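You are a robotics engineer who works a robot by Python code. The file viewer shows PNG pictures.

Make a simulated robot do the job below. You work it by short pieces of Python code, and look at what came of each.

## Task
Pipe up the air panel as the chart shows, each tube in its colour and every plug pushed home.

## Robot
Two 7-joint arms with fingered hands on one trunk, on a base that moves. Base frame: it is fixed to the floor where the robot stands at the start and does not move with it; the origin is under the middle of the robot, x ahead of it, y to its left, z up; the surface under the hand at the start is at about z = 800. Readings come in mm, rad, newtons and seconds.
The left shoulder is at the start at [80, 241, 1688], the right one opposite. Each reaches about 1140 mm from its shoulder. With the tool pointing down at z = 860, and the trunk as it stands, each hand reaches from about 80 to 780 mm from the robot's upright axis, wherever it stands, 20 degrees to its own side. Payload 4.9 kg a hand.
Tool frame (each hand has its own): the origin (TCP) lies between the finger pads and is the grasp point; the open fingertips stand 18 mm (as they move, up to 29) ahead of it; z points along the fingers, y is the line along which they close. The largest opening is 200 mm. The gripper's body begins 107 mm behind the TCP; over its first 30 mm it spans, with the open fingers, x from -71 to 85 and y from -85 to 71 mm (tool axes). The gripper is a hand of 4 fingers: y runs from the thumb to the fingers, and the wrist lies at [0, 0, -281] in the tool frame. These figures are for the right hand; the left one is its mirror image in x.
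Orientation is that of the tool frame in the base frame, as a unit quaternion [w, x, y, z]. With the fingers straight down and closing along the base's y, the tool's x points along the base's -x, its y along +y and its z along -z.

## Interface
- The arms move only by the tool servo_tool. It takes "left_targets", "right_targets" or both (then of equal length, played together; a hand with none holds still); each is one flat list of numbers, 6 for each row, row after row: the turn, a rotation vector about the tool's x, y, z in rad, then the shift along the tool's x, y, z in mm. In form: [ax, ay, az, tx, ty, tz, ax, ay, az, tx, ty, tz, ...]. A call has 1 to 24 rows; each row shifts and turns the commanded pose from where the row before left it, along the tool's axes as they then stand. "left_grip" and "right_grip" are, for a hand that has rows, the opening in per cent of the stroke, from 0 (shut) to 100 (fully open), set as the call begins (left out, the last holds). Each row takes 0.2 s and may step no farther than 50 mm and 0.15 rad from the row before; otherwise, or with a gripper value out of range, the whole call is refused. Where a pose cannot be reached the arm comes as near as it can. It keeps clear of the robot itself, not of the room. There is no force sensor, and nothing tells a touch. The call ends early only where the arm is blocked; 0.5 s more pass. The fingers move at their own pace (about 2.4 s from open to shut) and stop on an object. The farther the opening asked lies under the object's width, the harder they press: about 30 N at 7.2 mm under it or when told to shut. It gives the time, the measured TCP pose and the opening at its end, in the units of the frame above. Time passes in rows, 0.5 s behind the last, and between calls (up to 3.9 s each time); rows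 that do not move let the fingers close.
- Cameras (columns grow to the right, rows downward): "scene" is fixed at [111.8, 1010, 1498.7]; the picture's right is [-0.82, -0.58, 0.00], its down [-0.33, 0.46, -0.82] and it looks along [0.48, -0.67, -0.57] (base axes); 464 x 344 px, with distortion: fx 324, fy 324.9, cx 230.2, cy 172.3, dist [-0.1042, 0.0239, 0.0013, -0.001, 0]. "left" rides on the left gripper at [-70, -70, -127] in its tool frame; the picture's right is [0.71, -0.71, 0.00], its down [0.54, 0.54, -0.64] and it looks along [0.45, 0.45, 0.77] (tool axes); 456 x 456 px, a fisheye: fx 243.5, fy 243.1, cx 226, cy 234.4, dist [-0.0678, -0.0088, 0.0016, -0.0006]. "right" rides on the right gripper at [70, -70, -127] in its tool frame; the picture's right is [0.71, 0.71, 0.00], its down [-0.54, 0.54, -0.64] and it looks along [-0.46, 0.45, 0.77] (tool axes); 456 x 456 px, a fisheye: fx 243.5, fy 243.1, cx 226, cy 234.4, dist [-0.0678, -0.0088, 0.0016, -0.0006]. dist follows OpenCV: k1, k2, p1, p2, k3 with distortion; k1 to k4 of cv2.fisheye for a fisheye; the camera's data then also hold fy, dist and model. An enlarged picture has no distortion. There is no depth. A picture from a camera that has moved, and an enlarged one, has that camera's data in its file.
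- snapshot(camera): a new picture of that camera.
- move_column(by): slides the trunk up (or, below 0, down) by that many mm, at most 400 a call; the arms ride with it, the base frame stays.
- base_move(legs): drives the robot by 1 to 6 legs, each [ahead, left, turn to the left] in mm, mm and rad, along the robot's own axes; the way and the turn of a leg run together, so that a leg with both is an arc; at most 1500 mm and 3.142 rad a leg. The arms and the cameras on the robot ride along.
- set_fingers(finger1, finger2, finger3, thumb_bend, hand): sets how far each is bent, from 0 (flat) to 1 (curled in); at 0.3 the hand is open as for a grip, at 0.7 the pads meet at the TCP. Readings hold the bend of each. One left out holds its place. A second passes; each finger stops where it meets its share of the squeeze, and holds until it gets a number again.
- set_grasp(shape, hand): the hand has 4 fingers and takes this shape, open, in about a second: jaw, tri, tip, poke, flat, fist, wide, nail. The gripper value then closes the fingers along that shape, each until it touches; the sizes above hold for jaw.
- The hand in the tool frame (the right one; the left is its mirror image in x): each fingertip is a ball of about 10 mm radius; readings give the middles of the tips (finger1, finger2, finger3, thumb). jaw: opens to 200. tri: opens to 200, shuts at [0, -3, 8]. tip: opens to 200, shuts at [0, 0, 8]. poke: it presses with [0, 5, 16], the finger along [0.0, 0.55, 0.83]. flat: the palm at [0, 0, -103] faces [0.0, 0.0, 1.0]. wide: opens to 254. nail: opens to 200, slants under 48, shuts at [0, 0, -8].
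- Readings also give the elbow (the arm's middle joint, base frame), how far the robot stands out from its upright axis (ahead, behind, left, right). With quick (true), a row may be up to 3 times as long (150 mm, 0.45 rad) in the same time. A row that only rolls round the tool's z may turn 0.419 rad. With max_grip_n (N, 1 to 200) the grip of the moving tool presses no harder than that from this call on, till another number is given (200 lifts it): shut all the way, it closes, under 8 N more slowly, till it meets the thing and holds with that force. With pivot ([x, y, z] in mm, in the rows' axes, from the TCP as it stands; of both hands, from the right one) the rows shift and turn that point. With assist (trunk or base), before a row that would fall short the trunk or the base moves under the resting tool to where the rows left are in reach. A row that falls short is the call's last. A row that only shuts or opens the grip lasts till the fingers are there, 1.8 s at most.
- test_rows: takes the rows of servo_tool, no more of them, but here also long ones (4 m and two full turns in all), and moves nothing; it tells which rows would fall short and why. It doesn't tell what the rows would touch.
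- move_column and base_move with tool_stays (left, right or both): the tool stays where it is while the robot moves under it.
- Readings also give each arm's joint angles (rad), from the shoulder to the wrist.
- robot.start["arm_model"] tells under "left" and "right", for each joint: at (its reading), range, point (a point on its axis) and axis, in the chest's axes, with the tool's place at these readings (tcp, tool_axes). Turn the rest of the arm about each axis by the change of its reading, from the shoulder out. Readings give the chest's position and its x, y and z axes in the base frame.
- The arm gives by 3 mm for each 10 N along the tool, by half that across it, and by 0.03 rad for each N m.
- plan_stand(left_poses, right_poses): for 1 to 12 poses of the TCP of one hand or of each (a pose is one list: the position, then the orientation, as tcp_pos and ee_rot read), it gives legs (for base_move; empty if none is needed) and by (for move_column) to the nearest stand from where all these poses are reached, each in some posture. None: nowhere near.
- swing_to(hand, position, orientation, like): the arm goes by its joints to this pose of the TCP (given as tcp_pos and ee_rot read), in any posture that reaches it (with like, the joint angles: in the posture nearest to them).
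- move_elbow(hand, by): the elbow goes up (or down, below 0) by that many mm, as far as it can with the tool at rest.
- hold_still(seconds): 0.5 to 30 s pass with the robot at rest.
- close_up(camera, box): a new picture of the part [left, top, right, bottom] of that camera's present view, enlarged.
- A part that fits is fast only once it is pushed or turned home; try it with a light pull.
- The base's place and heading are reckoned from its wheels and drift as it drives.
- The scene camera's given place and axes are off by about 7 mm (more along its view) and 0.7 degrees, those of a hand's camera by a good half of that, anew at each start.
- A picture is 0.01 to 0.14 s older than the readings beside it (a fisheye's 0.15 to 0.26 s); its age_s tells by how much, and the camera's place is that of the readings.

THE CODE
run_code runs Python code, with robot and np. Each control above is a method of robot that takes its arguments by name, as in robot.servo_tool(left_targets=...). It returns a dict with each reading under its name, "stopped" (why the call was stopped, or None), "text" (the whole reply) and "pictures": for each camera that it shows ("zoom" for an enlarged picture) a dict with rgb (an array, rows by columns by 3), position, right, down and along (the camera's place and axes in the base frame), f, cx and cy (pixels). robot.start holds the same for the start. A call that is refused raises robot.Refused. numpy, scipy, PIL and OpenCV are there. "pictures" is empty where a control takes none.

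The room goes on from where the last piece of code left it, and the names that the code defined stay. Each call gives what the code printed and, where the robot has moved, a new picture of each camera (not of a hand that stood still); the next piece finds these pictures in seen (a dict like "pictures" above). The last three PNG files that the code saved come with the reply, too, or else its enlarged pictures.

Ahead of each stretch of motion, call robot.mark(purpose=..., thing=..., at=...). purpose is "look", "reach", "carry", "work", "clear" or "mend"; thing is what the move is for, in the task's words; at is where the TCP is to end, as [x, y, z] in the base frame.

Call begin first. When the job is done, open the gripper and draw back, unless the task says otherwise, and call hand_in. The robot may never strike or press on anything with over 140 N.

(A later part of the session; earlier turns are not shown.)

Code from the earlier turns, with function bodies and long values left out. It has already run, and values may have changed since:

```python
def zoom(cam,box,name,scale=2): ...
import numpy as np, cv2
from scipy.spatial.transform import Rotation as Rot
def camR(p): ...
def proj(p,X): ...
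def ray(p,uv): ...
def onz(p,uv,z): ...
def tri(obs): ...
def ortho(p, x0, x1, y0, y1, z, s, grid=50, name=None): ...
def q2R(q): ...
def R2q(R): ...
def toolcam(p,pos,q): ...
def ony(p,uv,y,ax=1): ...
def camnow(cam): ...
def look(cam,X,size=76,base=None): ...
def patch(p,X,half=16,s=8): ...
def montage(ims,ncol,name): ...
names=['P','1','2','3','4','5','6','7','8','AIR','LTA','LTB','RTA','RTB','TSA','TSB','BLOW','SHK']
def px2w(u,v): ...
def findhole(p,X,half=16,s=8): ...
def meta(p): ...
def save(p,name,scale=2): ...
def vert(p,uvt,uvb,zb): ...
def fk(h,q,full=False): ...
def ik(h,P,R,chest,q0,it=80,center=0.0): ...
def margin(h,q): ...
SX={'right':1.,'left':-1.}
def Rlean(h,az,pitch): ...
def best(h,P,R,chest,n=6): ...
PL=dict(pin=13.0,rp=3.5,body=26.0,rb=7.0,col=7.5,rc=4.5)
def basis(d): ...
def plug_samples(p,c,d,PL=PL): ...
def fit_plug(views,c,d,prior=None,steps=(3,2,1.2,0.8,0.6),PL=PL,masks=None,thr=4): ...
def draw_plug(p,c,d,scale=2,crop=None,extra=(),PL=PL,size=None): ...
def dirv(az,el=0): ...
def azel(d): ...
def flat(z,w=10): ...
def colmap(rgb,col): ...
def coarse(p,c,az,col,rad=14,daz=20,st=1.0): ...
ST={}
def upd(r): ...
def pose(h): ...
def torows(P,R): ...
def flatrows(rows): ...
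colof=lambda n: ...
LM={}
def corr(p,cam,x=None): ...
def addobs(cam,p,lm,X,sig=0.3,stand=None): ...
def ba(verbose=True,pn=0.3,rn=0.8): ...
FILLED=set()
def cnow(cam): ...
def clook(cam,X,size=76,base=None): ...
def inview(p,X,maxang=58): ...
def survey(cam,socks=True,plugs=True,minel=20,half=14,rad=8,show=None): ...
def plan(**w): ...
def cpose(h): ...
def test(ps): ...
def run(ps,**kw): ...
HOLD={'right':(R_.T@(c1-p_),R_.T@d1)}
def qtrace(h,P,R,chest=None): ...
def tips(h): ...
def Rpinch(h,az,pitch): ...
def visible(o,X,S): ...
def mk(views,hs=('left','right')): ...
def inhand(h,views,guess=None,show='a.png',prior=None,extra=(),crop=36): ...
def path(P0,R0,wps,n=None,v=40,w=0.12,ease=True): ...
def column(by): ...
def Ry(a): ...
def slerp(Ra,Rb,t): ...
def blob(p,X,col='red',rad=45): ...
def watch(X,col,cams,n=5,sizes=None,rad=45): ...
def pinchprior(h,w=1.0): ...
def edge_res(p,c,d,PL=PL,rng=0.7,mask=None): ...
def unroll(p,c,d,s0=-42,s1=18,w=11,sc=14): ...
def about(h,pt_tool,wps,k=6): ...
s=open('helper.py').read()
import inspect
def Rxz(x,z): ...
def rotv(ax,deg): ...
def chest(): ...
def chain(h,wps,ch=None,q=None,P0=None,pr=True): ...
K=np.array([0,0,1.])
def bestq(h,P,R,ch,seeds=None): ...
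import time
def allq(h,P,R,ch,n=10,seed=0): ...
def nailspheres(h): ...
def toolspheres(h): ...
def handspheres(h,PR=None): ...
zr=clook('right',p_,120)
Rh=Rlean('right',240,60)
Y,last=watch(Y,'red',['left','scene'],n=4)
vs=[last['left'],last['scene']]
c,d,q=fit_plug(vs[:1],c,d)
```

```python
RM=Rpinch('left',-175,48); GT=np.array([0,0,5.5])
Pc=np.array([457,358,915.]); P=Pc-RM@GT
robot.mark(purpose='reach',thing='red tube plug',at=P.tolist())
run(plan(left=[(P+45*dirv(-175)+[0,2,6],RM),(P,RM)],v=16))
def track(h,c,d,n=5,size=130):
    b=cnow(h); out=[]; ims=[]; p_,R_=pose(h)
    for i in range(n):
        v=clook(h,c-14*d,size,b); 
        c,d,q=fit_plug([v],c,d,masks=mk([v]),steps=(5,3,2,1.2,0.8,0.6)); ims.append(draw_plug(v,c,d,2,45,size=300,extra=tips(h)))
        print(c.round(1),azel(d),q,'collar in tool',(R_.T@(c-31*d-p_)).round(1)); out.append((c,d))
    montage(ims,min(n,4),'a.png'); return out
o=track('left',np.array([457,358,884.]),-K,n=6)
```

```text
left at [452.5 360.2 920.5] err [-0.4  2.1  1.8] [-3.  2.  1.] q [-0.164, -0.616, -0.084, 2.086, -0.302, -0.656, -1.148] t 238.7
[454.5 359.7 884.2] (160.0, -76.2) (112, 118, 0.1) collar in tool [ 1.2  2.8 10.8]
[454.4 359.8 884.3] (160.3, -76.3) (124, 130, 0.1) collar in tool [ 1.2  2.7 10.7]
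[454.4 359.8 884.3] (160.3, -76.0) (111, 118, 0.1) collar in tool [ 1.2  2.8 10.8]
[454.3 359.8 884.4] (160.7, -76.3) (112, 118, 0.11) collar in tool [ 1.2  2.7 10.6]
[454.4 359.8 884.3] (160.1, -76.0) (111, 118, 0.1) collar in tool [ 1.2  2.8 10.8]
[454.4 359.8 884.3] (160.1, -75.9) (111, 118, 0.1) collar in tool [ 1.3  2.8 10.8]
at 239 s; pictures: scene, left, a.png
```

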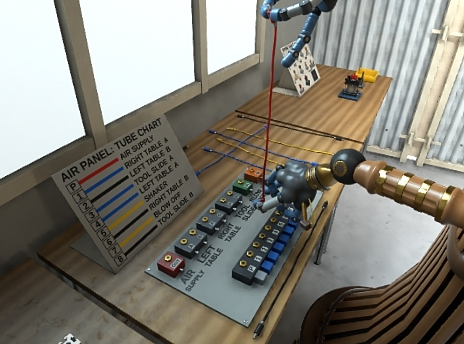

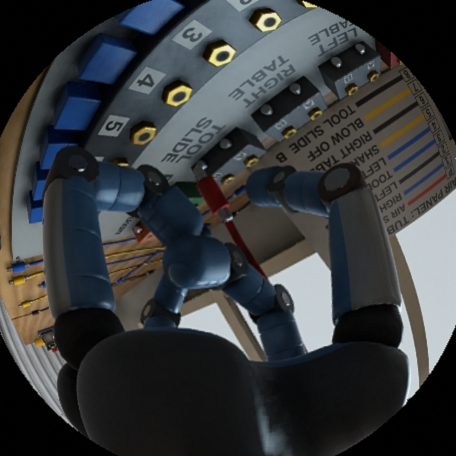

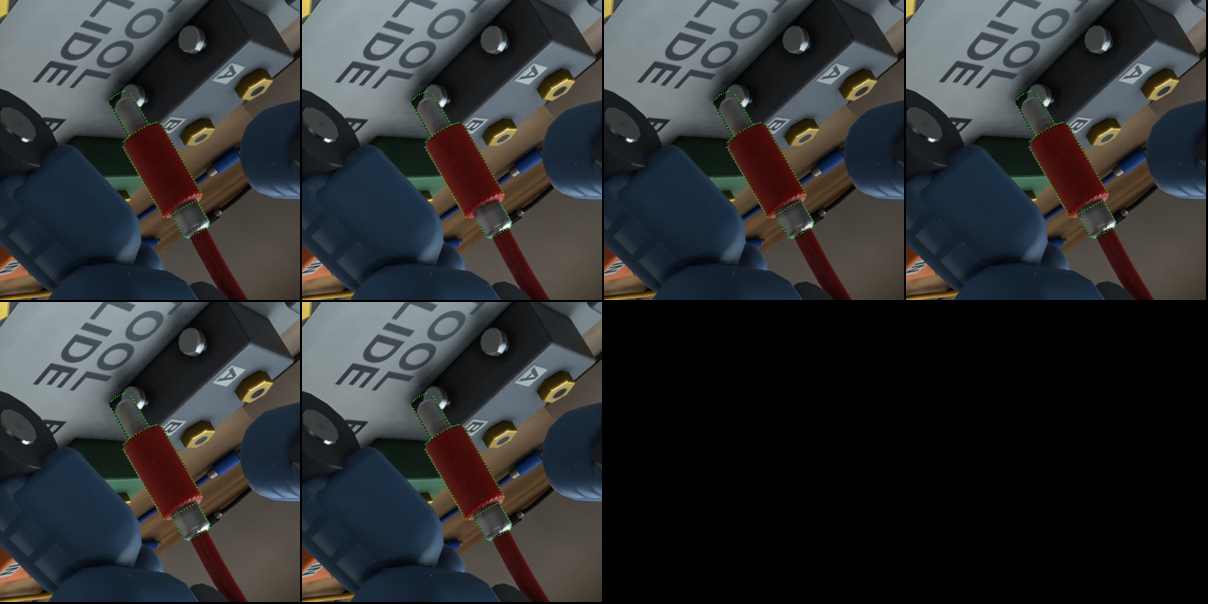

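```python
c,d=o[-1]; zl=clook('left',c-14*d,130); zs=clook('scene',c-14*d,76); p_,R_=pose('left')
for vs in ([zl,zs],[zl]):
  for d0 in (d,-K):
    c1,d1,q=fit_plug(vs,c,d0,masks=mk(vs),steps=(3,2,1.2,0.8,0.6,0.5)); print(len(vs),c1.round(1),azel(d1),q,(R_.T@(c1-31*d1-p_)).round(1))
c1,d1,q=fit_plug([zl,zs],c,-K,masks=mk([zl,zs]))
montage([draw_plug(v,c1,d1,3,45,size=600,extra=tips('left')) for v in (zl,zs)],2,'a.png')
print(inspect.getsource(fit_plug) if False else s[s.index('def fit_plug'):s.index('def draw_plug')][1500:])
```

```text
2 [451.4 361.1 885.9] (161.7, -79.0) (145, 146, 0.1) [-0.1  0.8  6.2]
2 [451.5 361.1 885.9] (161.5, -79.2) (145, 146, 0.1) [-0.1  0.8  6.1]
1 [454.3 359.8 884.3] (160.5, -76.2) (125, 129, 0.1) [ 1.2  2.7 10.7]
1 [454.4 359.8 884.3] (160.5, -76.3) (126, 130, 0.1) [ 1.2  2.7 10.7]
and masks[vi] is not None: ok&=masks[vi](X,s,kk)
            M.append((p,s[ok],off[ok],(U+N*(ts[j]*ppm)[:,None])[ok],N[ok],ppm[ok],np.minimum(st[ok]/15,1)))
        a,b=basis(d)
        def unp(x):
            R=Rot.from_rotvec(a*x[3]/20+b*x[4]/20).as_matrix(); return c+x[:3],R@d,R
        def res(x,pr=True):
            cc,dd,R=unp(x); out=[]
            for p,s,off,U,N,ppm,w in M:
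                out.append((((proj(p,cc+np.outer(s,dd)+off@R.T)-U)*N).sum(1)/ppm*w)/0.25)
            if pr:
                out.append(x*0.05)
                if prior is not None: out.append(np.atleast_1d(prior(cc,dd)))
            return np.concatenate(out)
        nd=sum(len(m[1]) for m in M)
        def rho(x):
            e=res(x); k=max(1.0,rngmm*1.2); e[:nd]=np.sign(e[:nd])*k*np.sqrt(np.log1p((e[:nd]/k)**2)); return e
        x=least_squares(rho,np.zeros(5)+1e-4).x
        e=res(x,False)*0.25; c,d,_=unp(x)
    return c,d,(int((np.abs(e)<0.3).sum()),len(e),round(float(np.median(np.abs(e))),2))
at 239 s; pictures: a.png
```

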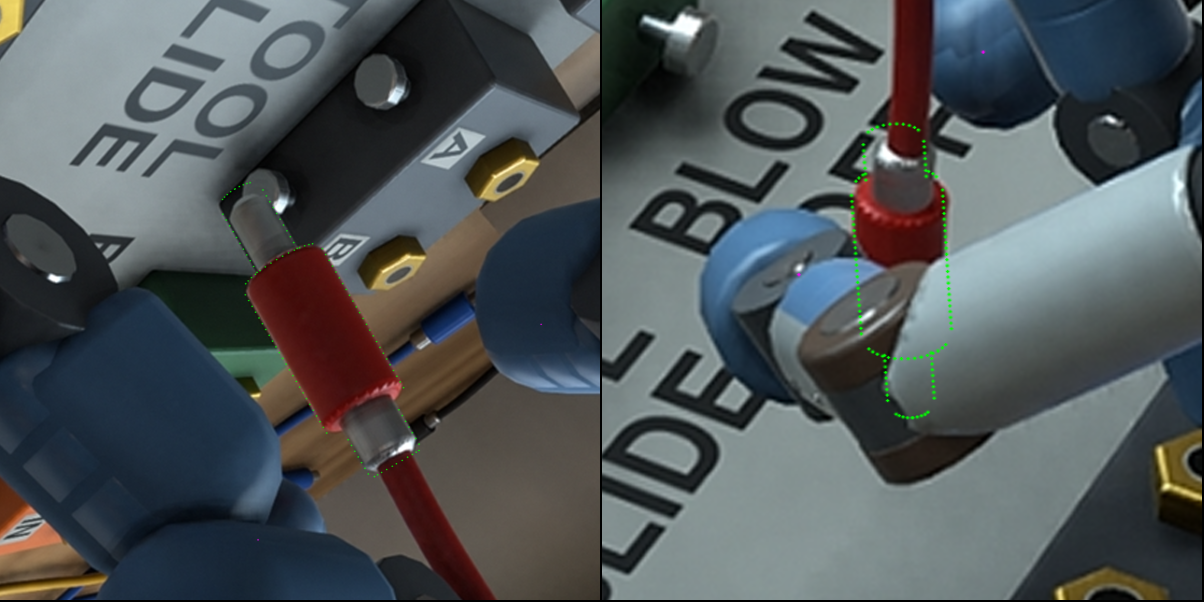

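```python
P=cpose('left')[0]+RM@np.array([0.6,0.5,3.2])
run(plan(left=[(P,RM)],n=1),max_grip_n=20)
upd(robot.set_fingers(hand='left',finger2=0.675,thumb_bend=0.65)); print(ST['left_fingertips'])
o=track('left',c1,d1,n=1)
upd(robot.set_fingers(hand='left',finger2=0.76,thumb_bend=0.72)); print(ST['left_fingertips'],ST['left_bend'])
c,d=o[-1]; zl=clook('left',c-14*d,130); p_,R_=pose('left')
HOLD['left']=inhand('left',[zl],guess=(R_.T@(c-p_),R_.T@d),show='b.png',crop=45)
```

```text
left at [456.8 359.6 918.2] err [1.1 2.  1.2] [-1.  2.  1.] q [-0.164, -0.606, -0.084, 2.077, -0.302, -0.656, -1.15] t 239.5
[[-34.1, -0.1, -38.3], [0.6, 20.0, 9.1], [-26.5, -1.0, -56.4], [0.1, -18.8, 6.7]]
[453.9 359.8 884.2] (159.5, -77.6) (115, 118, 0.09) collar in tool [-0.5  2.   5.1]
[[-34.1, -0.1, -38.3], [0.5, 5.5, 3.0], [-26.5, -1.0, -56.4], [-0.1, -7.6, 6.9]] [0.75, 0.73, 1.0, 0.7]
plug [437.7 364.  887.4] (-179.8, -79.0) (101, 102, 0.08) tool [-35.3  -6.7   6.4] [-0.857 -0.062  0.511] grip s 31.6 offline [ -8.5  -3.7 -14.7] tipdist 13.7
at 241 s; pictures: scene, left, a.png, b.png
```

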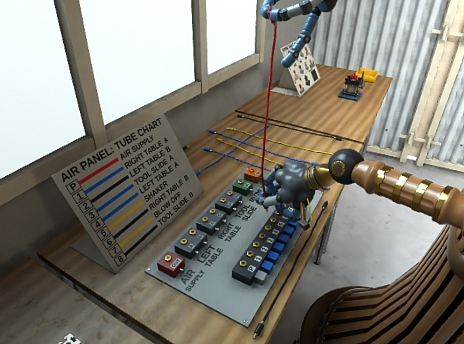

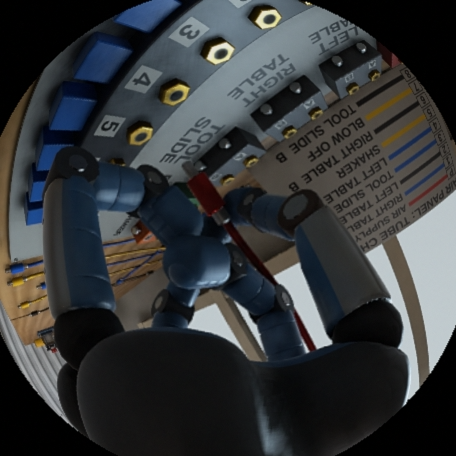

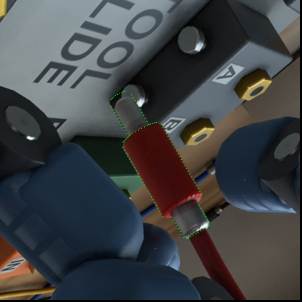

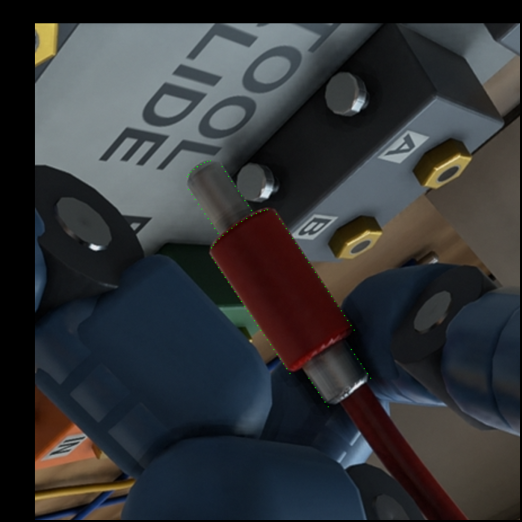

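```python
robot.mark(purpose='mend',thing='red tube plug',at=[453,358,908])
P=cpose('left')[0]+[15,-5,0]
run(plan(left=[(P,RM)],n=5),max_grip_n=10)
upd(robot.set_fingers(hand='left',finger2=0.645,thumb_bend=0.625)); print(ST['left_fingertips'])
RM2=Rpinch('left',-175,44); GT=np.array([0,0,9.0]); c=np.array([453.9,359.8,884.2]); d=dirv(160,-78)
P=c-19*d-RM2@GT-[1,2,1.2]
run(plan(left=[(P,RM2)],n=4)); print(ST['left_fingertips'])
def track(h,c,d,n=5,size=130,s=19):
    b=cnow(h); out=[]; ims=[]; p_,R_=pose(h); T=np.array(ST[h+'_fingertips'])[[1,3]]
    for i in range(n):
        v=clook(h,c-14*d,size,b); 
        c,d,q=fit_plug([v],c,d,masks=mk([v]),steps=(5,3,2,1.2,0.8,0.6)); ims.append(draw_plug(v,c,d,2,45,size=400,extra=tips(h)))
        print(c.round(1),azel(d),q,'grip point in tool',(R_.T@(c-s*d-p_)).round(1),'dir',(R_.T@d).round(2)); out.append((c,d))
    montage(ims,min(n,3),'a.png'); return out
o=track('left',c,d,n=3)
```

```text
left at [470.4 354.  918.7] err [-0.3  1.4  1.7] [-1. -0.  1.] q [-0.166, -0.571, -0.089, 2.061, -0.302, -0.677, -1.148] t 242.7
[[-34.1, -0.1, -38.3], [-0.3, 14.5, 4.8], [-26.5, -1.0, -56.4], [0.6, -24.5, 8.8]]
left at [450.6 359.7 909.7] err [0.3 3.  1.7] [ 6. -2.  2.] q [-0.183, -0.59, -0.073, 2.082, -0.264, -0.742, -1.169] t 245.5
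[[-34.1, -0.1, -38.3], [0.2, 25.2, 8.2], [-26.5, -1.0, -56.4], [0.3, -28.0, 7.2]]
[454.6 357.8 883. ] (155.7, -57.4) (108, 113, 0.11) grip point in tool [ 1.8  5.9 17.1] dir [-0.92 -0.28  0.26]
[455.8 359.  882.3] (155.7, -66.9) (104, 114, 0.1) grip point in tool [ 1.4  3.5 15.5] dir [-0.89 -0.22  0.41]
[452.3 360.2 884.7] (155.8, -71.6) (117, 125, 0.11) grip point in tool [ 0.1  1.7 10. ] dir [-0.86 -0.19  0.47]
at 248 s; pictures: scene, left, a.png
```

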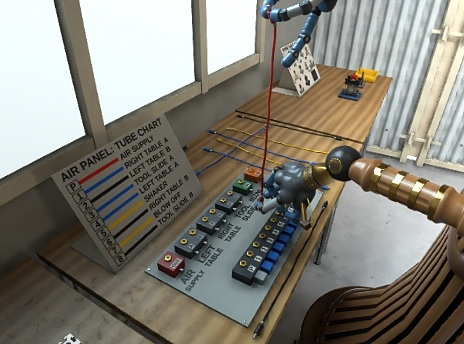

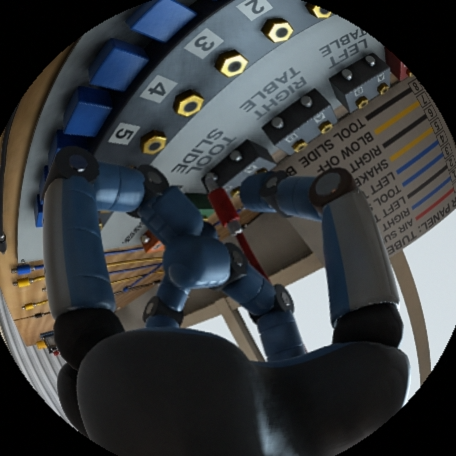

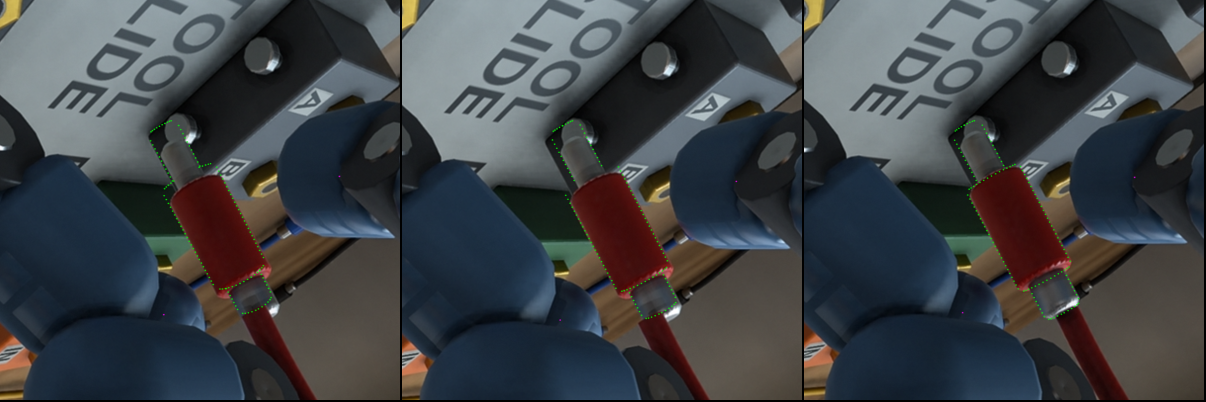

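```python
code='''
def escore(views,c,d,masks=None):
    tot=0;n=0
    for vi,p in enumerate(views):
        if '_F' not in p:
            g=cv2.GaussianBlur(p['rgb'].astype(np.float32),(0,0),1.0); t=g.sum(-1,keepdims=True)+40; p['_F']=np.concatenate([g/t*250,np.log(t)*35],-1).astype(np.float32)
        S=plug_samples(p,c,d,PL); s=np.array([x[0] for x in S]); off=np.array([x[1]*x[2] for x in S]); T=np.array([x[3] for x in S]); kk=np.array([x[4] for x in S])
        X=c+np.outer(s,d)+off; U=proj(p,X); tt=proj(p,X+0.1*T)-U; tt/=np.linalg.norm(tt,axis=1)[:,None]+1e-9; N=np.stack([-tt[:,1],tt[:,0]],1)
        f=lambda o: cv2.remap(p['_F'],(U+N*o)[:,:1].astype(np.float32),(U+N*o)[:,1:].astype(np.float32),cv2.INTER_LINEAR)[:,0]
        g=np.minimum(np.linalg.norm(f(1.0)-f(-1.0),axis=1),30)-6
        ok=masks[vi](X,s,kk) if masks is not None else np.ones(len(s),bool)
        tot+=(g*ok*np.where(kk>=3,2,1)).sum(); n+=ok.sum()
    return tot/max(n,30)
def rfit(views,c,d,ds=(-7,-3.5,0,3.5,7),lat=(0,),tilt=(0,),prior=None,masks='auto',ax=None):
    M=mk(views) if isinstance(masks,str) else masks; c=np.array(c,float); d=np.array(d,float)/np.linalg.norm(d)
    w=c-views[0]['position']; w/=np.linalg.norm(w); e=np.cross(w,d); e/=np.linalg.norm(e); res=[]
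    for t in tilt:
        d0=rotv(e if ax is None else ax,t)@d; cm=c-13*d
        for a in ds:
            for b in lat:
                c1,d1,q=fit_plug(views,cm+(13+a)*d0+b*e,d0,prior=(lambda cc,dd,d0=d0:np.r_[(dd-d0)*25,np.atleast_1d(prior(cc,dd)) if prior else []]),steps=(3.5,2,1.3),masks=M); res.append((escore(views,c1,d1,M),c1,d1))
    res.sort(key=lambda t:-t[0]); out=[]
    for sc,c1,d1 in res[:3]:
        c1,d1,q=fit_plug(views,c1,d1,prior=prior,steps=(1.5,1,0.7,0.6,0.5),masks=M); out.append((escore(views,c1,d1,M),c1,d1))
    sc,c1,d1=max(out,key=lambda t:t[0]); return c1,d1,round(float(sc),1)
'''
exec(code); open('helper.py','a').write(code)
t0=time.time(); zl=clook('left',np.array([454,359,900.]),130); zs=clook('scene',np.array([454,359,900.]),76); p_,R_=pose('left')
for vs in ([zl],[zl,zs]):
    c,d,sc=rfit(vs,[454,359,884],dirv(160,-80),tilt=(-10,0,10)); print(c.round(1),azel(d),sc,(R_.T@(c-19*d-p_)).round(1),time.time()-t0)
    if len(vs)==1: im0=draw_plug(zl,c,d,3,40,size=450,extra=tips('left'))
montage([im0]+[draw_plug(v,c,d,3,40,size=450,extra=tips('left')) for v in (zl,zs)],3,'a.png'); print(zl['position'])
```

```text
[458.4 357.4 883.6] (159.5, -87.2) 22.0 [ 1.   2.4 11.2] 8.976261377334595
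[461.8 355.9 882.5] (-49.7, -89.7) 19.1 [ 2.   3.6 13.8] 17.827345371246338
[307.52506594 426.12585569 949.27285092]
at 248 s; pictures: a.png
```

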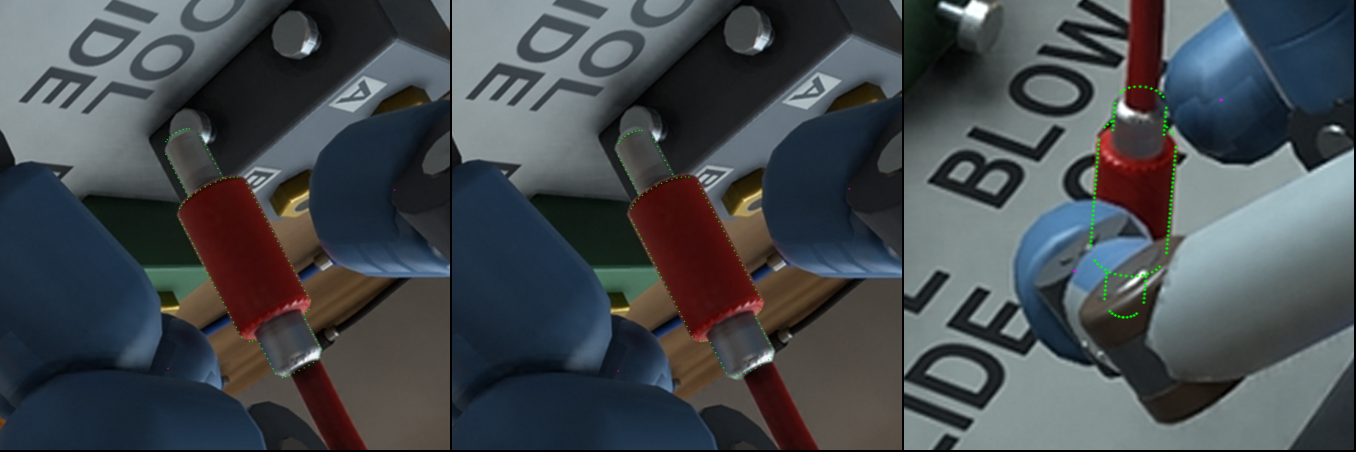

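```python
P=cpose('left')[0]+RM2@np.array([1.2,2.0,2.2])
run(plan(left=[(P,RM2)],n=1))
upd(robot.set_fingers(hand='left',finger2=0.682,thumb_bend=0.655)); print(ST['left_fingertips'])
def meas(h,c,d,s=19,size=130,others=(),show='a.png',**kw):
    v=[clook(h,c-14*d,size)]+[clook(o_,c-14*d,76 if o_=='scene' else 110) for o_ in others]; p_,R_=pose(h); T=np.array(ST[h+'_fingertips'])[[1,3]]; mid=T.mean(0)
    c,d,sc=rfit(v[:1],c,d,**kw); ct,dt=R_.T@(c-p_),R_.T@d; w=ct-mid; s0=w@dt; off=w-s0*dt; e=np.cross(dt,[0,1,0]); e*=np.sign(e[2])/np.linalg.norm(e)
    print(h,'plug',c.round(1),azel(d),sc,'| tool',ct.round(1),dt.round(2),'alpha',round(float(np.degrees(np.arccos(dt[2]))),1),'| s',round(s0,1),'out',round(off@e,1),'y',round(off[1],1),'tipdist',round(np.linalg.norm(T[0]-T[1]),1))
    if show: montage([draw_plug(x,c,d,3,40,size=450,extra=tips(h)) for x in v],3,show)
    HOLD[h]=(ct,dt); return c,d
c,d=meas('left',np.array([458.4,357.4,883.6]),-K,others=['scene'],ds=(-3.5,0,3.5))
```

```text
left at [453.9 356.9 910.2] err [1.1 2.2 2.8] [ 6. -2.  2.] q [-0.182, -0.581, -0.077, 2.075, -0.267, -0.745, -1.166] t 248.2
[[-34.1, -0.1, -38.3], [-0.4, 15.4, 9.0], [-26.5, -1.0, -56.4], [-0.3, -17.8, 5.4]]
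left plug [454.2 360.7 886. ] (155.5, -78.8) 17.5 | tool [-16.4  -5.1  17.5] [-0.81 -0.14  0.58] alpha 54.8 | s 19.4 out -1.0 y -1.1 tipdist 33.4
at 250 s; pictures: scene, left, a.png
```

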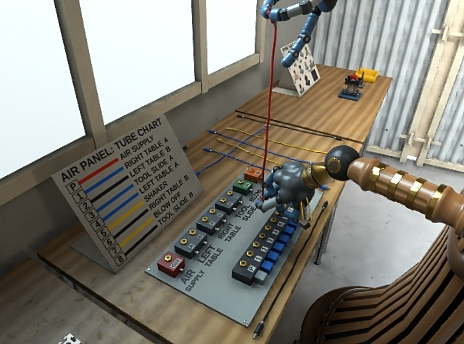

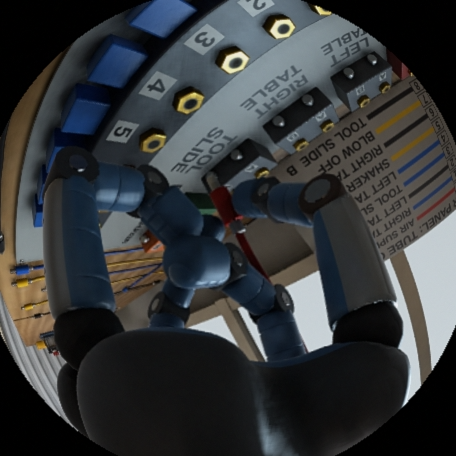

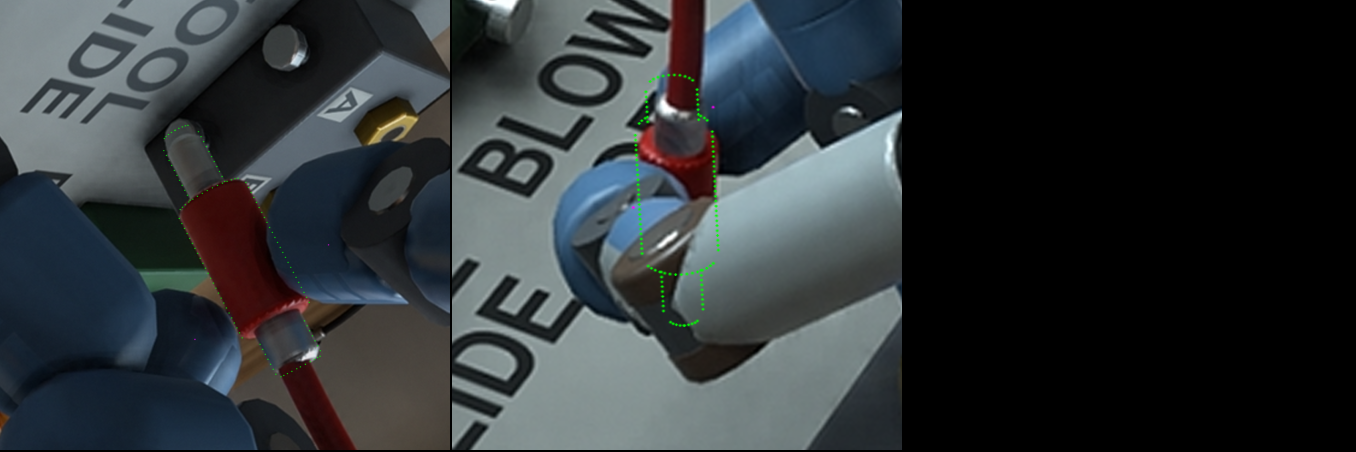

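```python
P=cpose('left')[0]+1.5*dirv(-175)
run(plan(left=[(P,RM2)],n=1))
upd(robot.set_fingers(hand='left',finger2=0.76,thumb_bend=0.72)); print(ST['left_fingertips'])
c,d=meas('left',c,d,others=['scene'],ds=(-3.5,0,3.5),tilt=(-8,0,8))
```

```text
left at [453.4 357.6 909.4] err [2.1 3.  2. ] [ 6. -2.  2.] q [-0.182, -0.585, -0.079, 2.077, -0.269, -0.744, -1.164] t 250.4
[[-34.1, -0.1, -38.3], [-0.4, 9.8, 5.6], [-26.5, -1.0, -56.4], [-0.2, -16.4, 9.6]]
left plug [454.4 359.8 884.2] (-170.4, -74.6) 24.1 | tool [-16.8  -3.6  18.6] [-0.86 -0.02  0.51] alpha 59.5 | s 19.8 out 1.1 y 0.1 tipdist 26.5
at 252 s; pictures: scene, a.png
```

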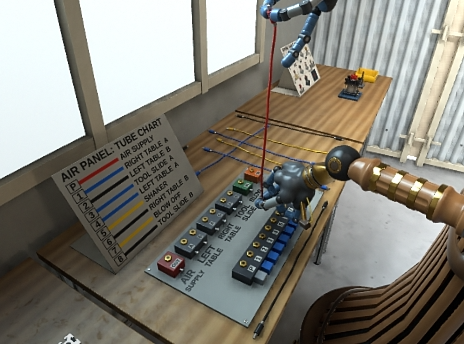

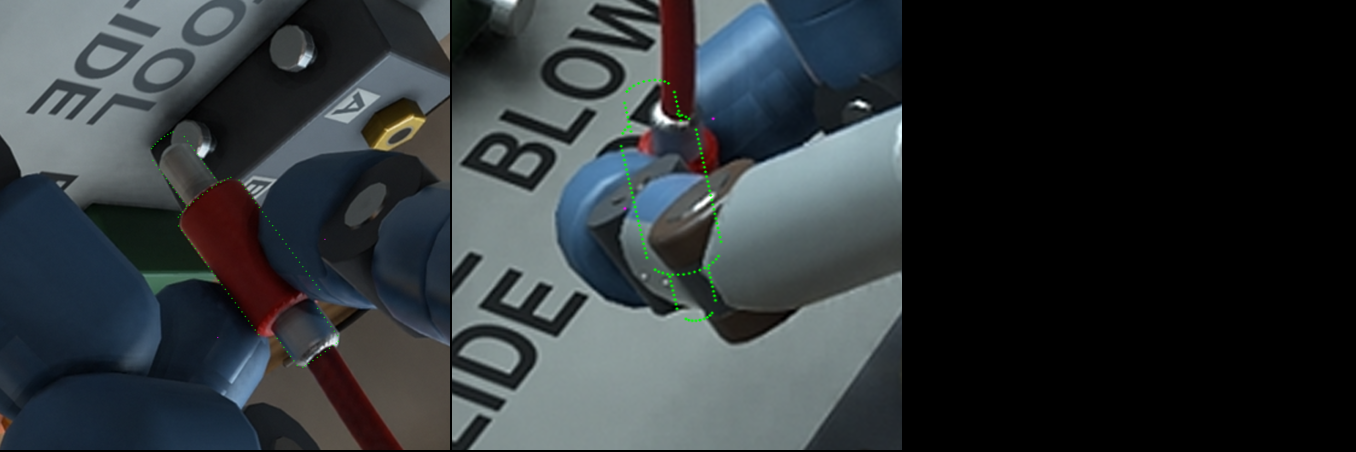

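```python
def Rz(a): return Rot.from_rotvec([0,0,np.radians(a)]).as_matrix()
RM=Rpinch('left',-130,48); ct,dt=HOLD['left']; tipt=ct+13*dt
Pl=LM['P']+[0,0,14]-RM@tipt; print(Pl)
Rr1=Rlean('right',245,55)@Rz(15)
p0=cpose('left')[0]
ps=plan(left=[(p0+[-3,8,2],slerp(RM2,RM,0.05)),((p0+Pl)/2+[0,0,6],slerp(RM2,RM,0.5)),(Pl,RM)],right=[([480,368,1365],slerp(Rh,Rr1,0.3)),([505,355,1298],Rr1)],v=28,ease='soft')
print([int(np.linalg.norm(a-b)) for a,b in zip(ps['left'][0],ps['right'][0])],test(ps))
```

```text
[400.4628137  541.31771368 896.10737102]
[493, 489, 483, 476, 468, 460, 452, 448, 448, 449, 452, 454, 455] every row is in reach
at 252 s; pictures: scene
```

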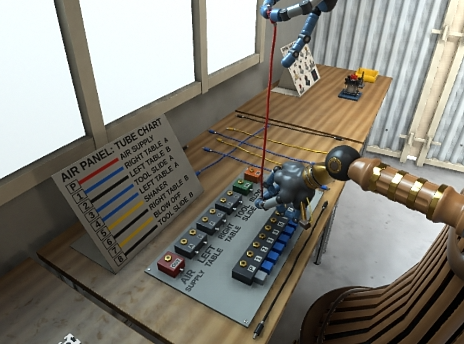

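```python
robot.mark(purpose='carry',thing='red tube plug to port P',at=Pl.tolist())
run(ps); print(ST['left_fingertips'],ST['right_fingertips'])
p_,R_=pose('left'); c=p_+R_@ct; d=R_@dt
X=LM['P']+[0,0,22]; vs=[clook('left',X,150),clook('scene',X,76),clook('right',X,76)]
montage([draw_plug(v,c,d,3,45,size=450,extra=[LM['P']]) for v in vs],3,'a.png')
```

```text
left at [400.4 543.4 897.4] err [-0.1  2.1  1.3] [ 3. -1.  2.] q [0.147, -0.621, -0.133, 2.03, -0.798, -0.857, -0.436] t 255.0
right at [ 506.3  354.8 1298.6] err [ 1.3 -0.2  0.6] [0. 4. 2.] q [0.49, 1.714, -1.983, 2.347, 0.305, -0.668, 0.133] t 255.0
[[-34.1, -0.1, -38.3], [-0.2, 11.4, 6.3], [-26.5, -1.0, -56.4], [-0.5, -15.4, 10.1]] [[115.2, -0.1, 5.7], [-0.2, 13.9, -8.8], [-115.8, -0.7, 5.6], [-0.5, -14.1, -8.9]]
at 255 s; pictures: scene, right, left, a.png
```

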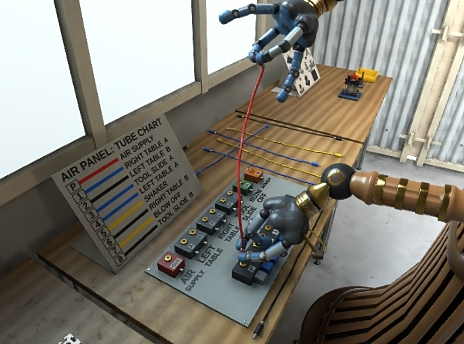

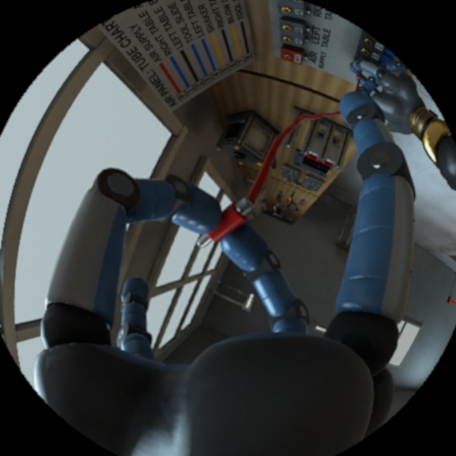

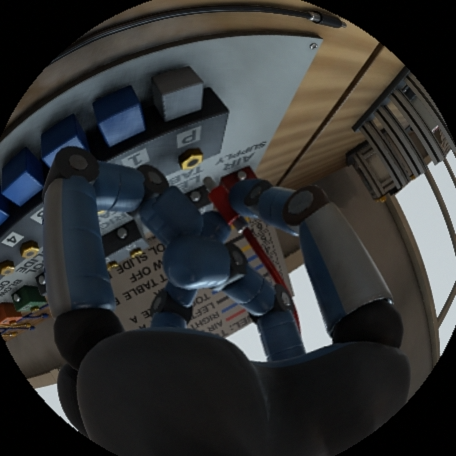

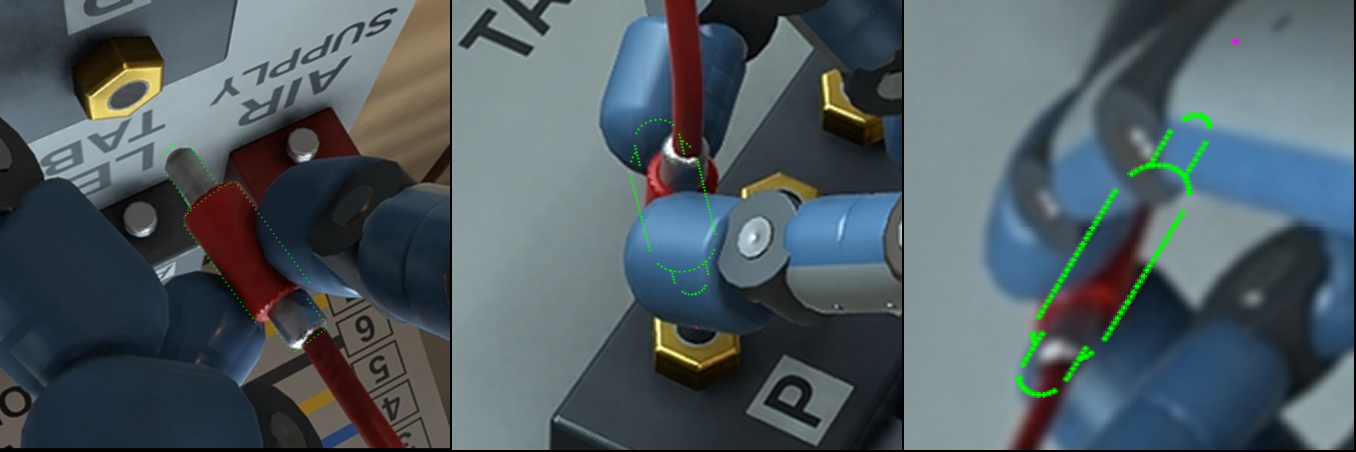

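```python
def report(h,c,d,sc=None):
    p_,R_=pose(h); T=np.array(ST[h+'_fingertips'])[[1,3]]; mid=T.mean(0)
    ct,dt=R_.T@(c-p_),R_.T@d; w=ct-mid; s0=w@dt; off=w-s0*dt; e=np.cross(dt,[0,1,0]); e*=np.sign(e[2])/np.linalg.norm(e)
    print(h,'plug',c.round(1),azel(d),sc,'tip',(c+13*d).round(1),'| tool',ct.round(1),dt.round(2),'alpha',round(float(np.degrees(np.arccos(dt[2]))),1),'| s',round(s0,1),'out',round(off@e,1),'y',round(off[1],1),'tipdist',round(np.linalg.norm(T[0]-T[1]),1)); return ct,dt
for v,cam in zip(vs[:2],('left','scene')): print(cam,findhole(v,LM['P'],14,8))
ims=[]
for a in (40,48,56):
    dt0=np.array([-np.sin(np.radians(a)),0,np.cos(np.radians(a))]); ct0=np.array([-0.3,-2,8.2])+19*dt0
    for views in (vs[:1],vs[:2]):
        c,d,sc=rfit(views,p_+R_@ct0,R_@dt0,ds=(-2,2)); report('left',c,d,sc)
    if a==48: ims=[draw_plug(v,c,d,3,36,size=450,extra=[LM['P']]) for v in vs]
montage(ims,3,'a.png')
```

```text
left (array([401.96319358, 543.64218582, 844.25443904]), 0.9501838684082031)
scene (array([399.35682689, 542.0923735 , 844.25443904]), 0.5426824688911438)
left plug [405.  548.8 871.3] (-47.0, -82.4) 23.1 tip [406.1 547.5 858.5] | tool [-14.7  -1.9  22.5] [-0.75  0.08  0.66] alpha 48.9 | s 20.2 out 1.3 y -1.4 tipdist 27.1
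left plug [402.8 548.  872.2] (-33.9, -81.5) 20.7 tip [404.4 546.9 859.4] | tool [-15.4  -2.9  20.4] [-0.73  0.09  0.68] alpha 47.1 | s 19.2 out -1.4 y -2.6 tipdist 27.1
left plug [404.9 548.8 871.4] (-47.5, -82.4) 23.0 tip [406.1 547.5 858.5] | tool [-14.7  -1.9  22.5] [-0.75  0.07  0.66] alpha 48.9 | s 20.2 out 1.3 y -1.4 tipdist 27.1
left plug [402.8 548.  872.2] (-34.1, -81.6) 20.7 tip [404.3 546.9 859.4] | tool [-15.4  -2.9  20.4] [-0.73  0.09  0.68] alpha 47.1 | s 19.2 out -1.4 y -2.6 tipdist 27.1
left plug [405.  548.8 871.4] (-47.4, -82.4) 23.0 tip [406.1 547.5 858.5] | tool [-14.7  -1.9  22.5] [-0.75  0.07  0.66] alpha 48.9 | s 20.2 out 1.3 y -1.4 tipdist 27.1
left plug [402.7 548.  872.2] (-34.5, -81.6) 20.7 tip [404.3 546.9 859.4] | tool [-15.4  -2.9  20.3] [-0.73  0.09  0.68] alpha 47.1 | s 19.2 out -1.4 y -2.6 tipdist 27.1
at 255 s; pictures: a.png
```

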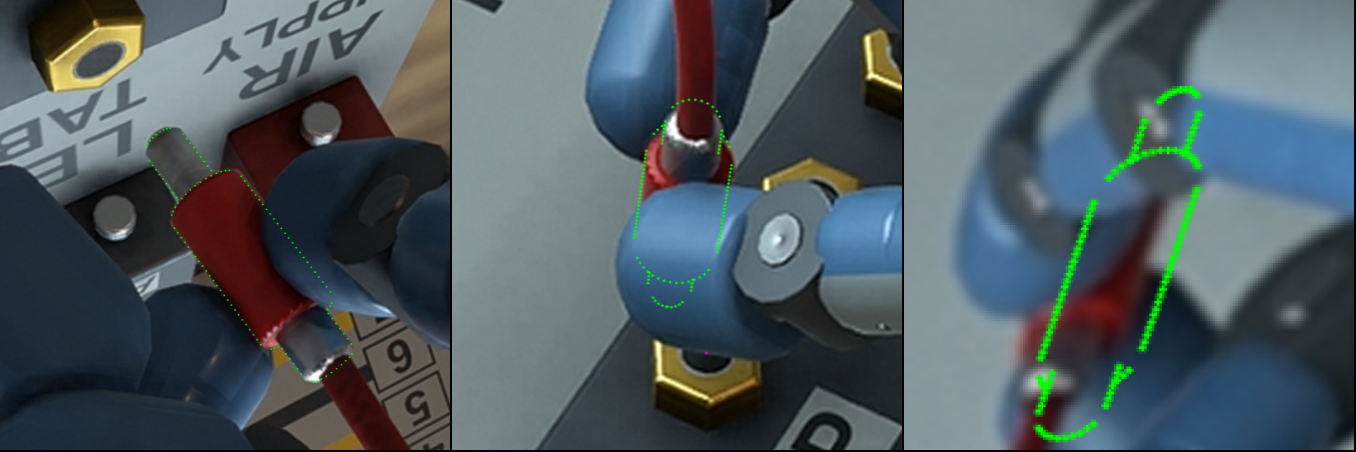

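```python
def rot_to(a,b,f=1.0):
    ax=np.cross(a,b); s_=np.linalg.norm(ax)
    return np.eye(3) if s_<1e-9 else Rot.from_rotvec(ax/s_*np.arctan2(s_,a@b)*f).as_matrix()
def aimpose(h,tip,d,target,f=1.0):
    """commanded pose that turns d to straight down (share f) and takes the measured tip to target"""
    p_,R_=pose(h); Pc,Rc=cpose(h); Q=rot_to(d,-K,f)
    pn=np.array(target)+Q@(p_-tip); return Pc+(pn-p_),Q@Rc
tip=np.array([404.6,546.9,858.8]); d=dirv(-40,-82.2)
P,R=aimpose('left',tip,d,LM['P']+[0,0,4.0]); print(P,azel(R[:,2]))
run(plan(left=[(P,R)],n=3))
Q=rot_to(d,-K); c=LM['P']+[0,0,17]; d=-K
def views(X,cams=('left','scene')): return [clook(cam,X,{'scene':76}.get(cam,int(np.clip(243*95/np.linalg.norm(X-cnow(cam)['position']),76,200)))) for cam in cams]
vs=views(LM['P']+[0,0,18]); print(findhole(vs[0],LM['P'],14,8))
for v_ in (vs[:1],vs):
    c1,d1,sc=rfit(v_,c+[2,1,0],d,ds=(-2,2)); report('left',c1,d1,sc)
montage([draw_plug(v,c1,d1,3,36,size=600,extra=[LM['P']]) for v in vs],3,'a.png')
```

```text
[399.22010546 533.53452858 885.33599916] (50.3, -42.2)
left at [400.5 534.9 885.5] err [1.3 1.4 0.2] [1. 1. 6.] q [0.161, -0.572, -0.201, 1.979, -0.888, -0.984, -0.466] t 255.9
(array([403.47687751, 543.5725284 , 844.25443904]), 0.9587163329124451)
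left plug [401.  542.8 862.5] (-168.4, -88.8) 26.0 tip [400.7 542.8 849.5] | tool [-13.1  -3.2  20.2] [-0.75  0.07  0.66] alpha 48.7 | s 17.4 out 0.6 y -2.4 tipdist 27.1
left plug [400.4 542.6 862.8] (31.7, -89.1) 21.2 tip [400.6 542.7 849.8] | tool [-13.3  -3.5  19.6] [-0.73  0.08  0.68] alpha 46.9 | s 17.1 out -0.5 y -2.9 tipdist 27.1
at 256 s; pictures: scene, left, a.png
```

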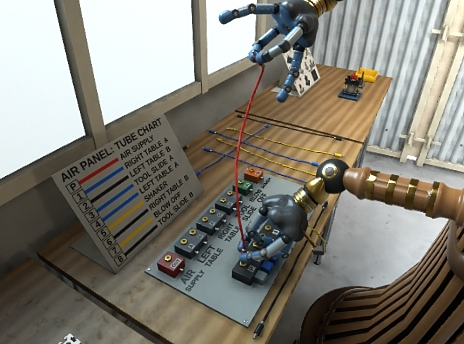

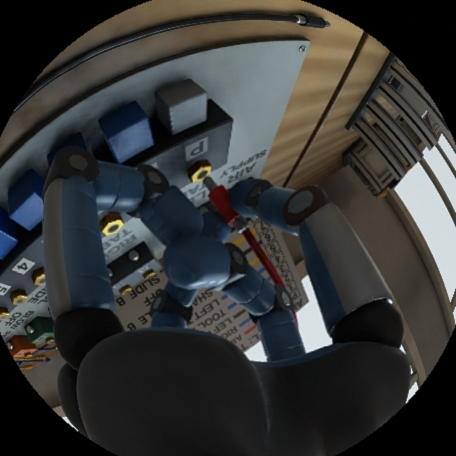

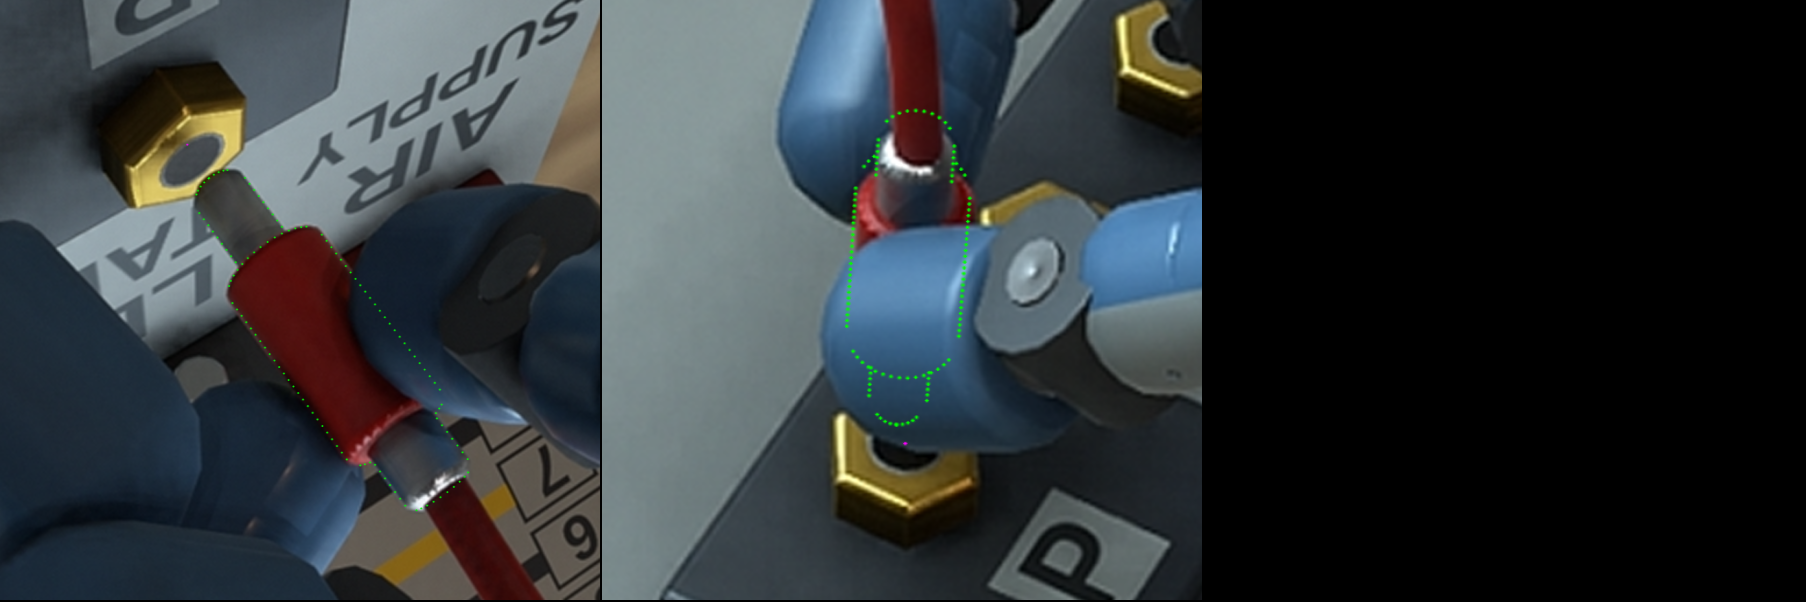

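```python
code='''
def toolpose(h,p):
    r=p['raw']; C=np.array([r['right'],r['down'],r['along']]); U,_,V=np.linalg.svd(C); C=U@V
    R=C.T@CT[h][1]; return np.array(r['position'])-R@CT[h][0],R
def shifted(p,t):
    q=dict(p); q['position']=p['position']-t; return q
def register(cam,X,rad=200,S=None,extra=(),minel=13,pr=True):
    b=cnow(cam); S=np.concatenate([handspheres(h) for h in('left','right')]); S=S.copy(); S[:,3]+=1
    A=np.eye(3)/(2.5**2); bb=np.zeros(3); used=[]; L=[]
    for n in names:
        Y=LM[n]; w=b['position']-Y; D=np.linalg.norm(w)
        if n in FILLED or np.linalg.norm(Y-X)>rad or not inview(b,Y,60) or w[2]/D<np.sin(np.radians(minel)) or not visible(b['position'],Y,S)[0]: continue
        p=clook(cam,Y,76 if D>250 else 100,b); Z,cf=findhole(p,Y,16,8)
        if cf<0.88: continue
        r=Z-p['position']; r/=np.linalg.norm(r); M=np.eye(3)-np.outer(r,r); sg=0.12+D/4000+np.linalg.norm(Y-X)/1000; L.append((n,M,Z-Y,sg))
    for it in range(4):
        A=np.eye(3)/(2.5**2); bb=np.zeros(3)
        for n,M,e,sg in L:
            w=1/sg**2/(1+(np.linalg.norm(M@(e-t))/sg/2)**2 if it else 1); A+=M*w; bb+=M@e*w
        t=np.linalg.solve(A,bb)
    if pr: print('reg',cam,t.round(1),'sd',np.sqrt(np.diag(np.linalg.inv(A))).round(1),[(n,round(float(np.linalg.norm(M@(e-t))),1)) for n,M,e,sg in L])
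    return t
'''
exec(code); open('helper.py','a').write(code)
CT={}
for h in('left','right'):
    p=robot.start['pictures'][h]; C=np.array([p['right'],p['down'],p['along']]); U,_,V=np.linalg.svd(C); C=U@V
    R=q2R(robot.start[h+'_ee_rot']); CT[h]=(R.T@(np.array(p['position'])-np.array(robot.start[h+'_tcp_pos'])),C@R); print(h,CT[h][0].round(2),CT[h][1].round(3).tolist())
print(toolpose('left',vs[0])[0],pose('left')[0],cpose('left')[0])
tl=register('left',LM['P']); ts=register('scene',LM['P'])
vs=views(LM['P']+[0,0,18]); v2=[shifted(vs[0],tl),shifted(vs[1],ts)]
for v_ in (v2[:1],v2):
    c1,d1,sc=rfit(v_,c+[1,0,-1],-K,ds=(-2,2)); print(c1+13*d1-LM['P'],azel(d1),sc)
montage([draw_plug(v,c1,d1,3,36,size=600,extra=[LM['P']]) for v in v2],2,'a.png')
```

```text
left [ -68.6   -70.05 -126.96] [[0.707, -0.707, 0.001], [0.541, 0.541, -0.644], [0.455, 0.456, 0.765]]
right [  68.91  -69.04 -128.66] [[0.707, 0.707, 0.005], [-0.539, 0.543, -0.644], [-0.457, 0.453, 0.765]]
[398.82989874 534.82415091 886.11906833] [400.5 534.9 885.5] [399.22010546 533.53452858 885.33599916]
reg left [ 1.6 -0.1  1.4] sd [0.6 0.2 0.3] [('P', 0.0), ('2', 0.0)]
reg scene [-0.1  0.1  0.2] sd [0.8 0.9 1.2] [('4', 0.1), ('AIR', 0.1), ('LTA', 0.1), ('LTB', 0.0), ('RTA', 0.0)]
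[-0.27858206  0.30878321  3.92919067] (-167.8, -88.8) 25.8
[-0.29931846  0.31441474  3.97523567] (-175.8, -89.0) 20.6
at 256 s; pictures: a.png
```

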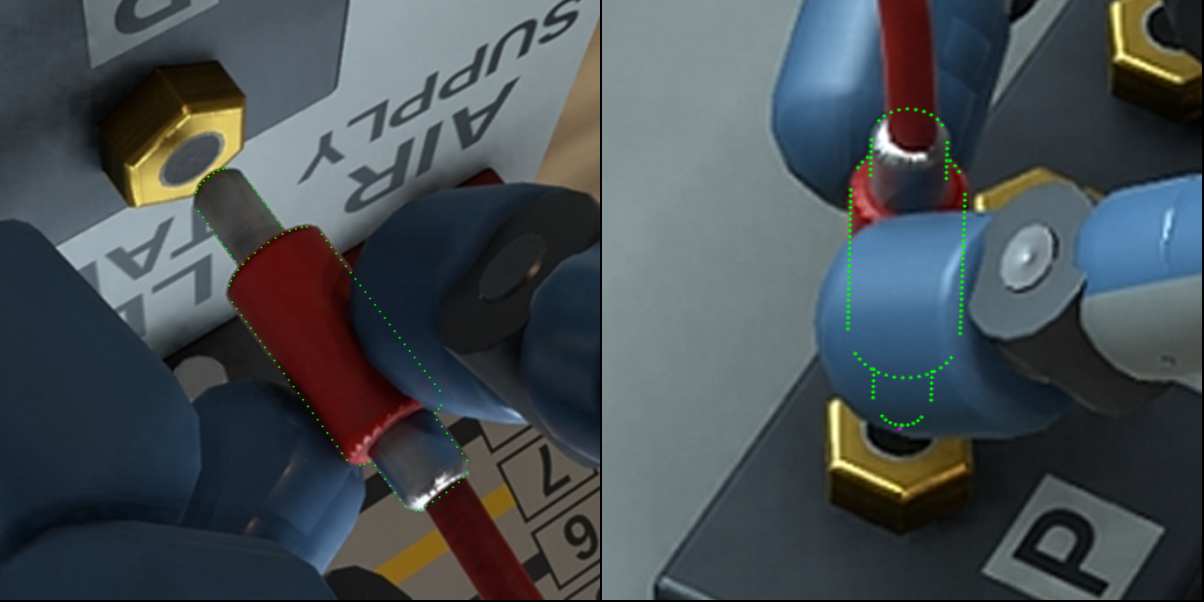

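```python
a_=np.radians(40.1); 
for h in('left','right'):
    sx=SX[h]; r_=np.array([1,sx,0])/2**.5; al=np.array([-sx*np.sin(a_)/2**.5,np.sin(a_)/2**.5,np.cos(a_)]); CT[h]=(np.array([70*sx,-70,-127.]),np.array([r_,np.cross(al,r_),al])); print(CT[h][1].round(3).tolist())
def report(h,c,d,v,sc=None,t=0):
    p_,R_=toolpose(h,v); p_=p_-t; T=np.array(ST[h+'_fingertips'])[[1,3]]; mid=T.mean(0)
    ct,dt=R_.T@(c-p_),R_.T@d; w=ct-mid; s0=w@dt; off=w-s0*dt; e=np.cross(dt,[0,1,0]); e*=np.sign(e[2])/np.linalg.norm(e)
    print(h,'plug',c.round(1),azel(d),sc,'| tool',ct.round(1),dt.round(2),'alpha',round(float(np.degrees(np.arccos(dt[2]))),1),'| s',round(s0,1),'out',round(off@e,1),'y',round(off[1],1),'tipdist',round(np.linalg.norm(T[0]-T[1]),1)); return ct,dt
HOLD['left']=report('left',c1,d1,vs[0],t=tl)
robot.mark(purpose='work',thing='red tube plug in port P',at=(cpose('left')[0]-[0,0,17]).tolist())
P,R=cpose('left'); P0=P+[0.3,-0.3,0]
run(plan(left=[(P0-[0,0,10],R)],n=4)); print(ST['left_fingertips'])
vs=views(LM['P']+[0,0,12]); montage([draw_plug(shifted(vs[0],tl),c1-[0,0,10],d1,3,36,size=600),draw_plug(vs[1],c1-[0,0,10],d1,3,36,size=600)],2,'a.png')
```

```text
[[0.707, -0.707, 0.0], [0.541, 0.541, -0.644], [0.455, 0.455, 0.765]]
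[[0.707, 0.707, 0.0], [-0.541, 0.541, -0.644], [-0.455, 0.455, 0.765]]
left plug [399.3 542.8 861.2] (-175.8, -89.0) None | tool [-14.1  -2.2  21.3] [-0.75  0.07  0.66] alpha 48.4 | s 18.9 out 0.7 y -1.4 tipdist 27.1
left at [400.1 534.1 878.5] err [0.6 0.9 3.2] [ 3. -0.  4.] q [0.161, -0.565, -0.201, 1.953, -0.899, -0.972, -0.447] t 257.3
[[-34.1, -0.1, -38.3], [1.5, 10.5, 6.1], [-26.5, -1.0, -56.4], [0.4, -14.7, 8.6]]
at 258 s; pictures: scene, left, a.png
```

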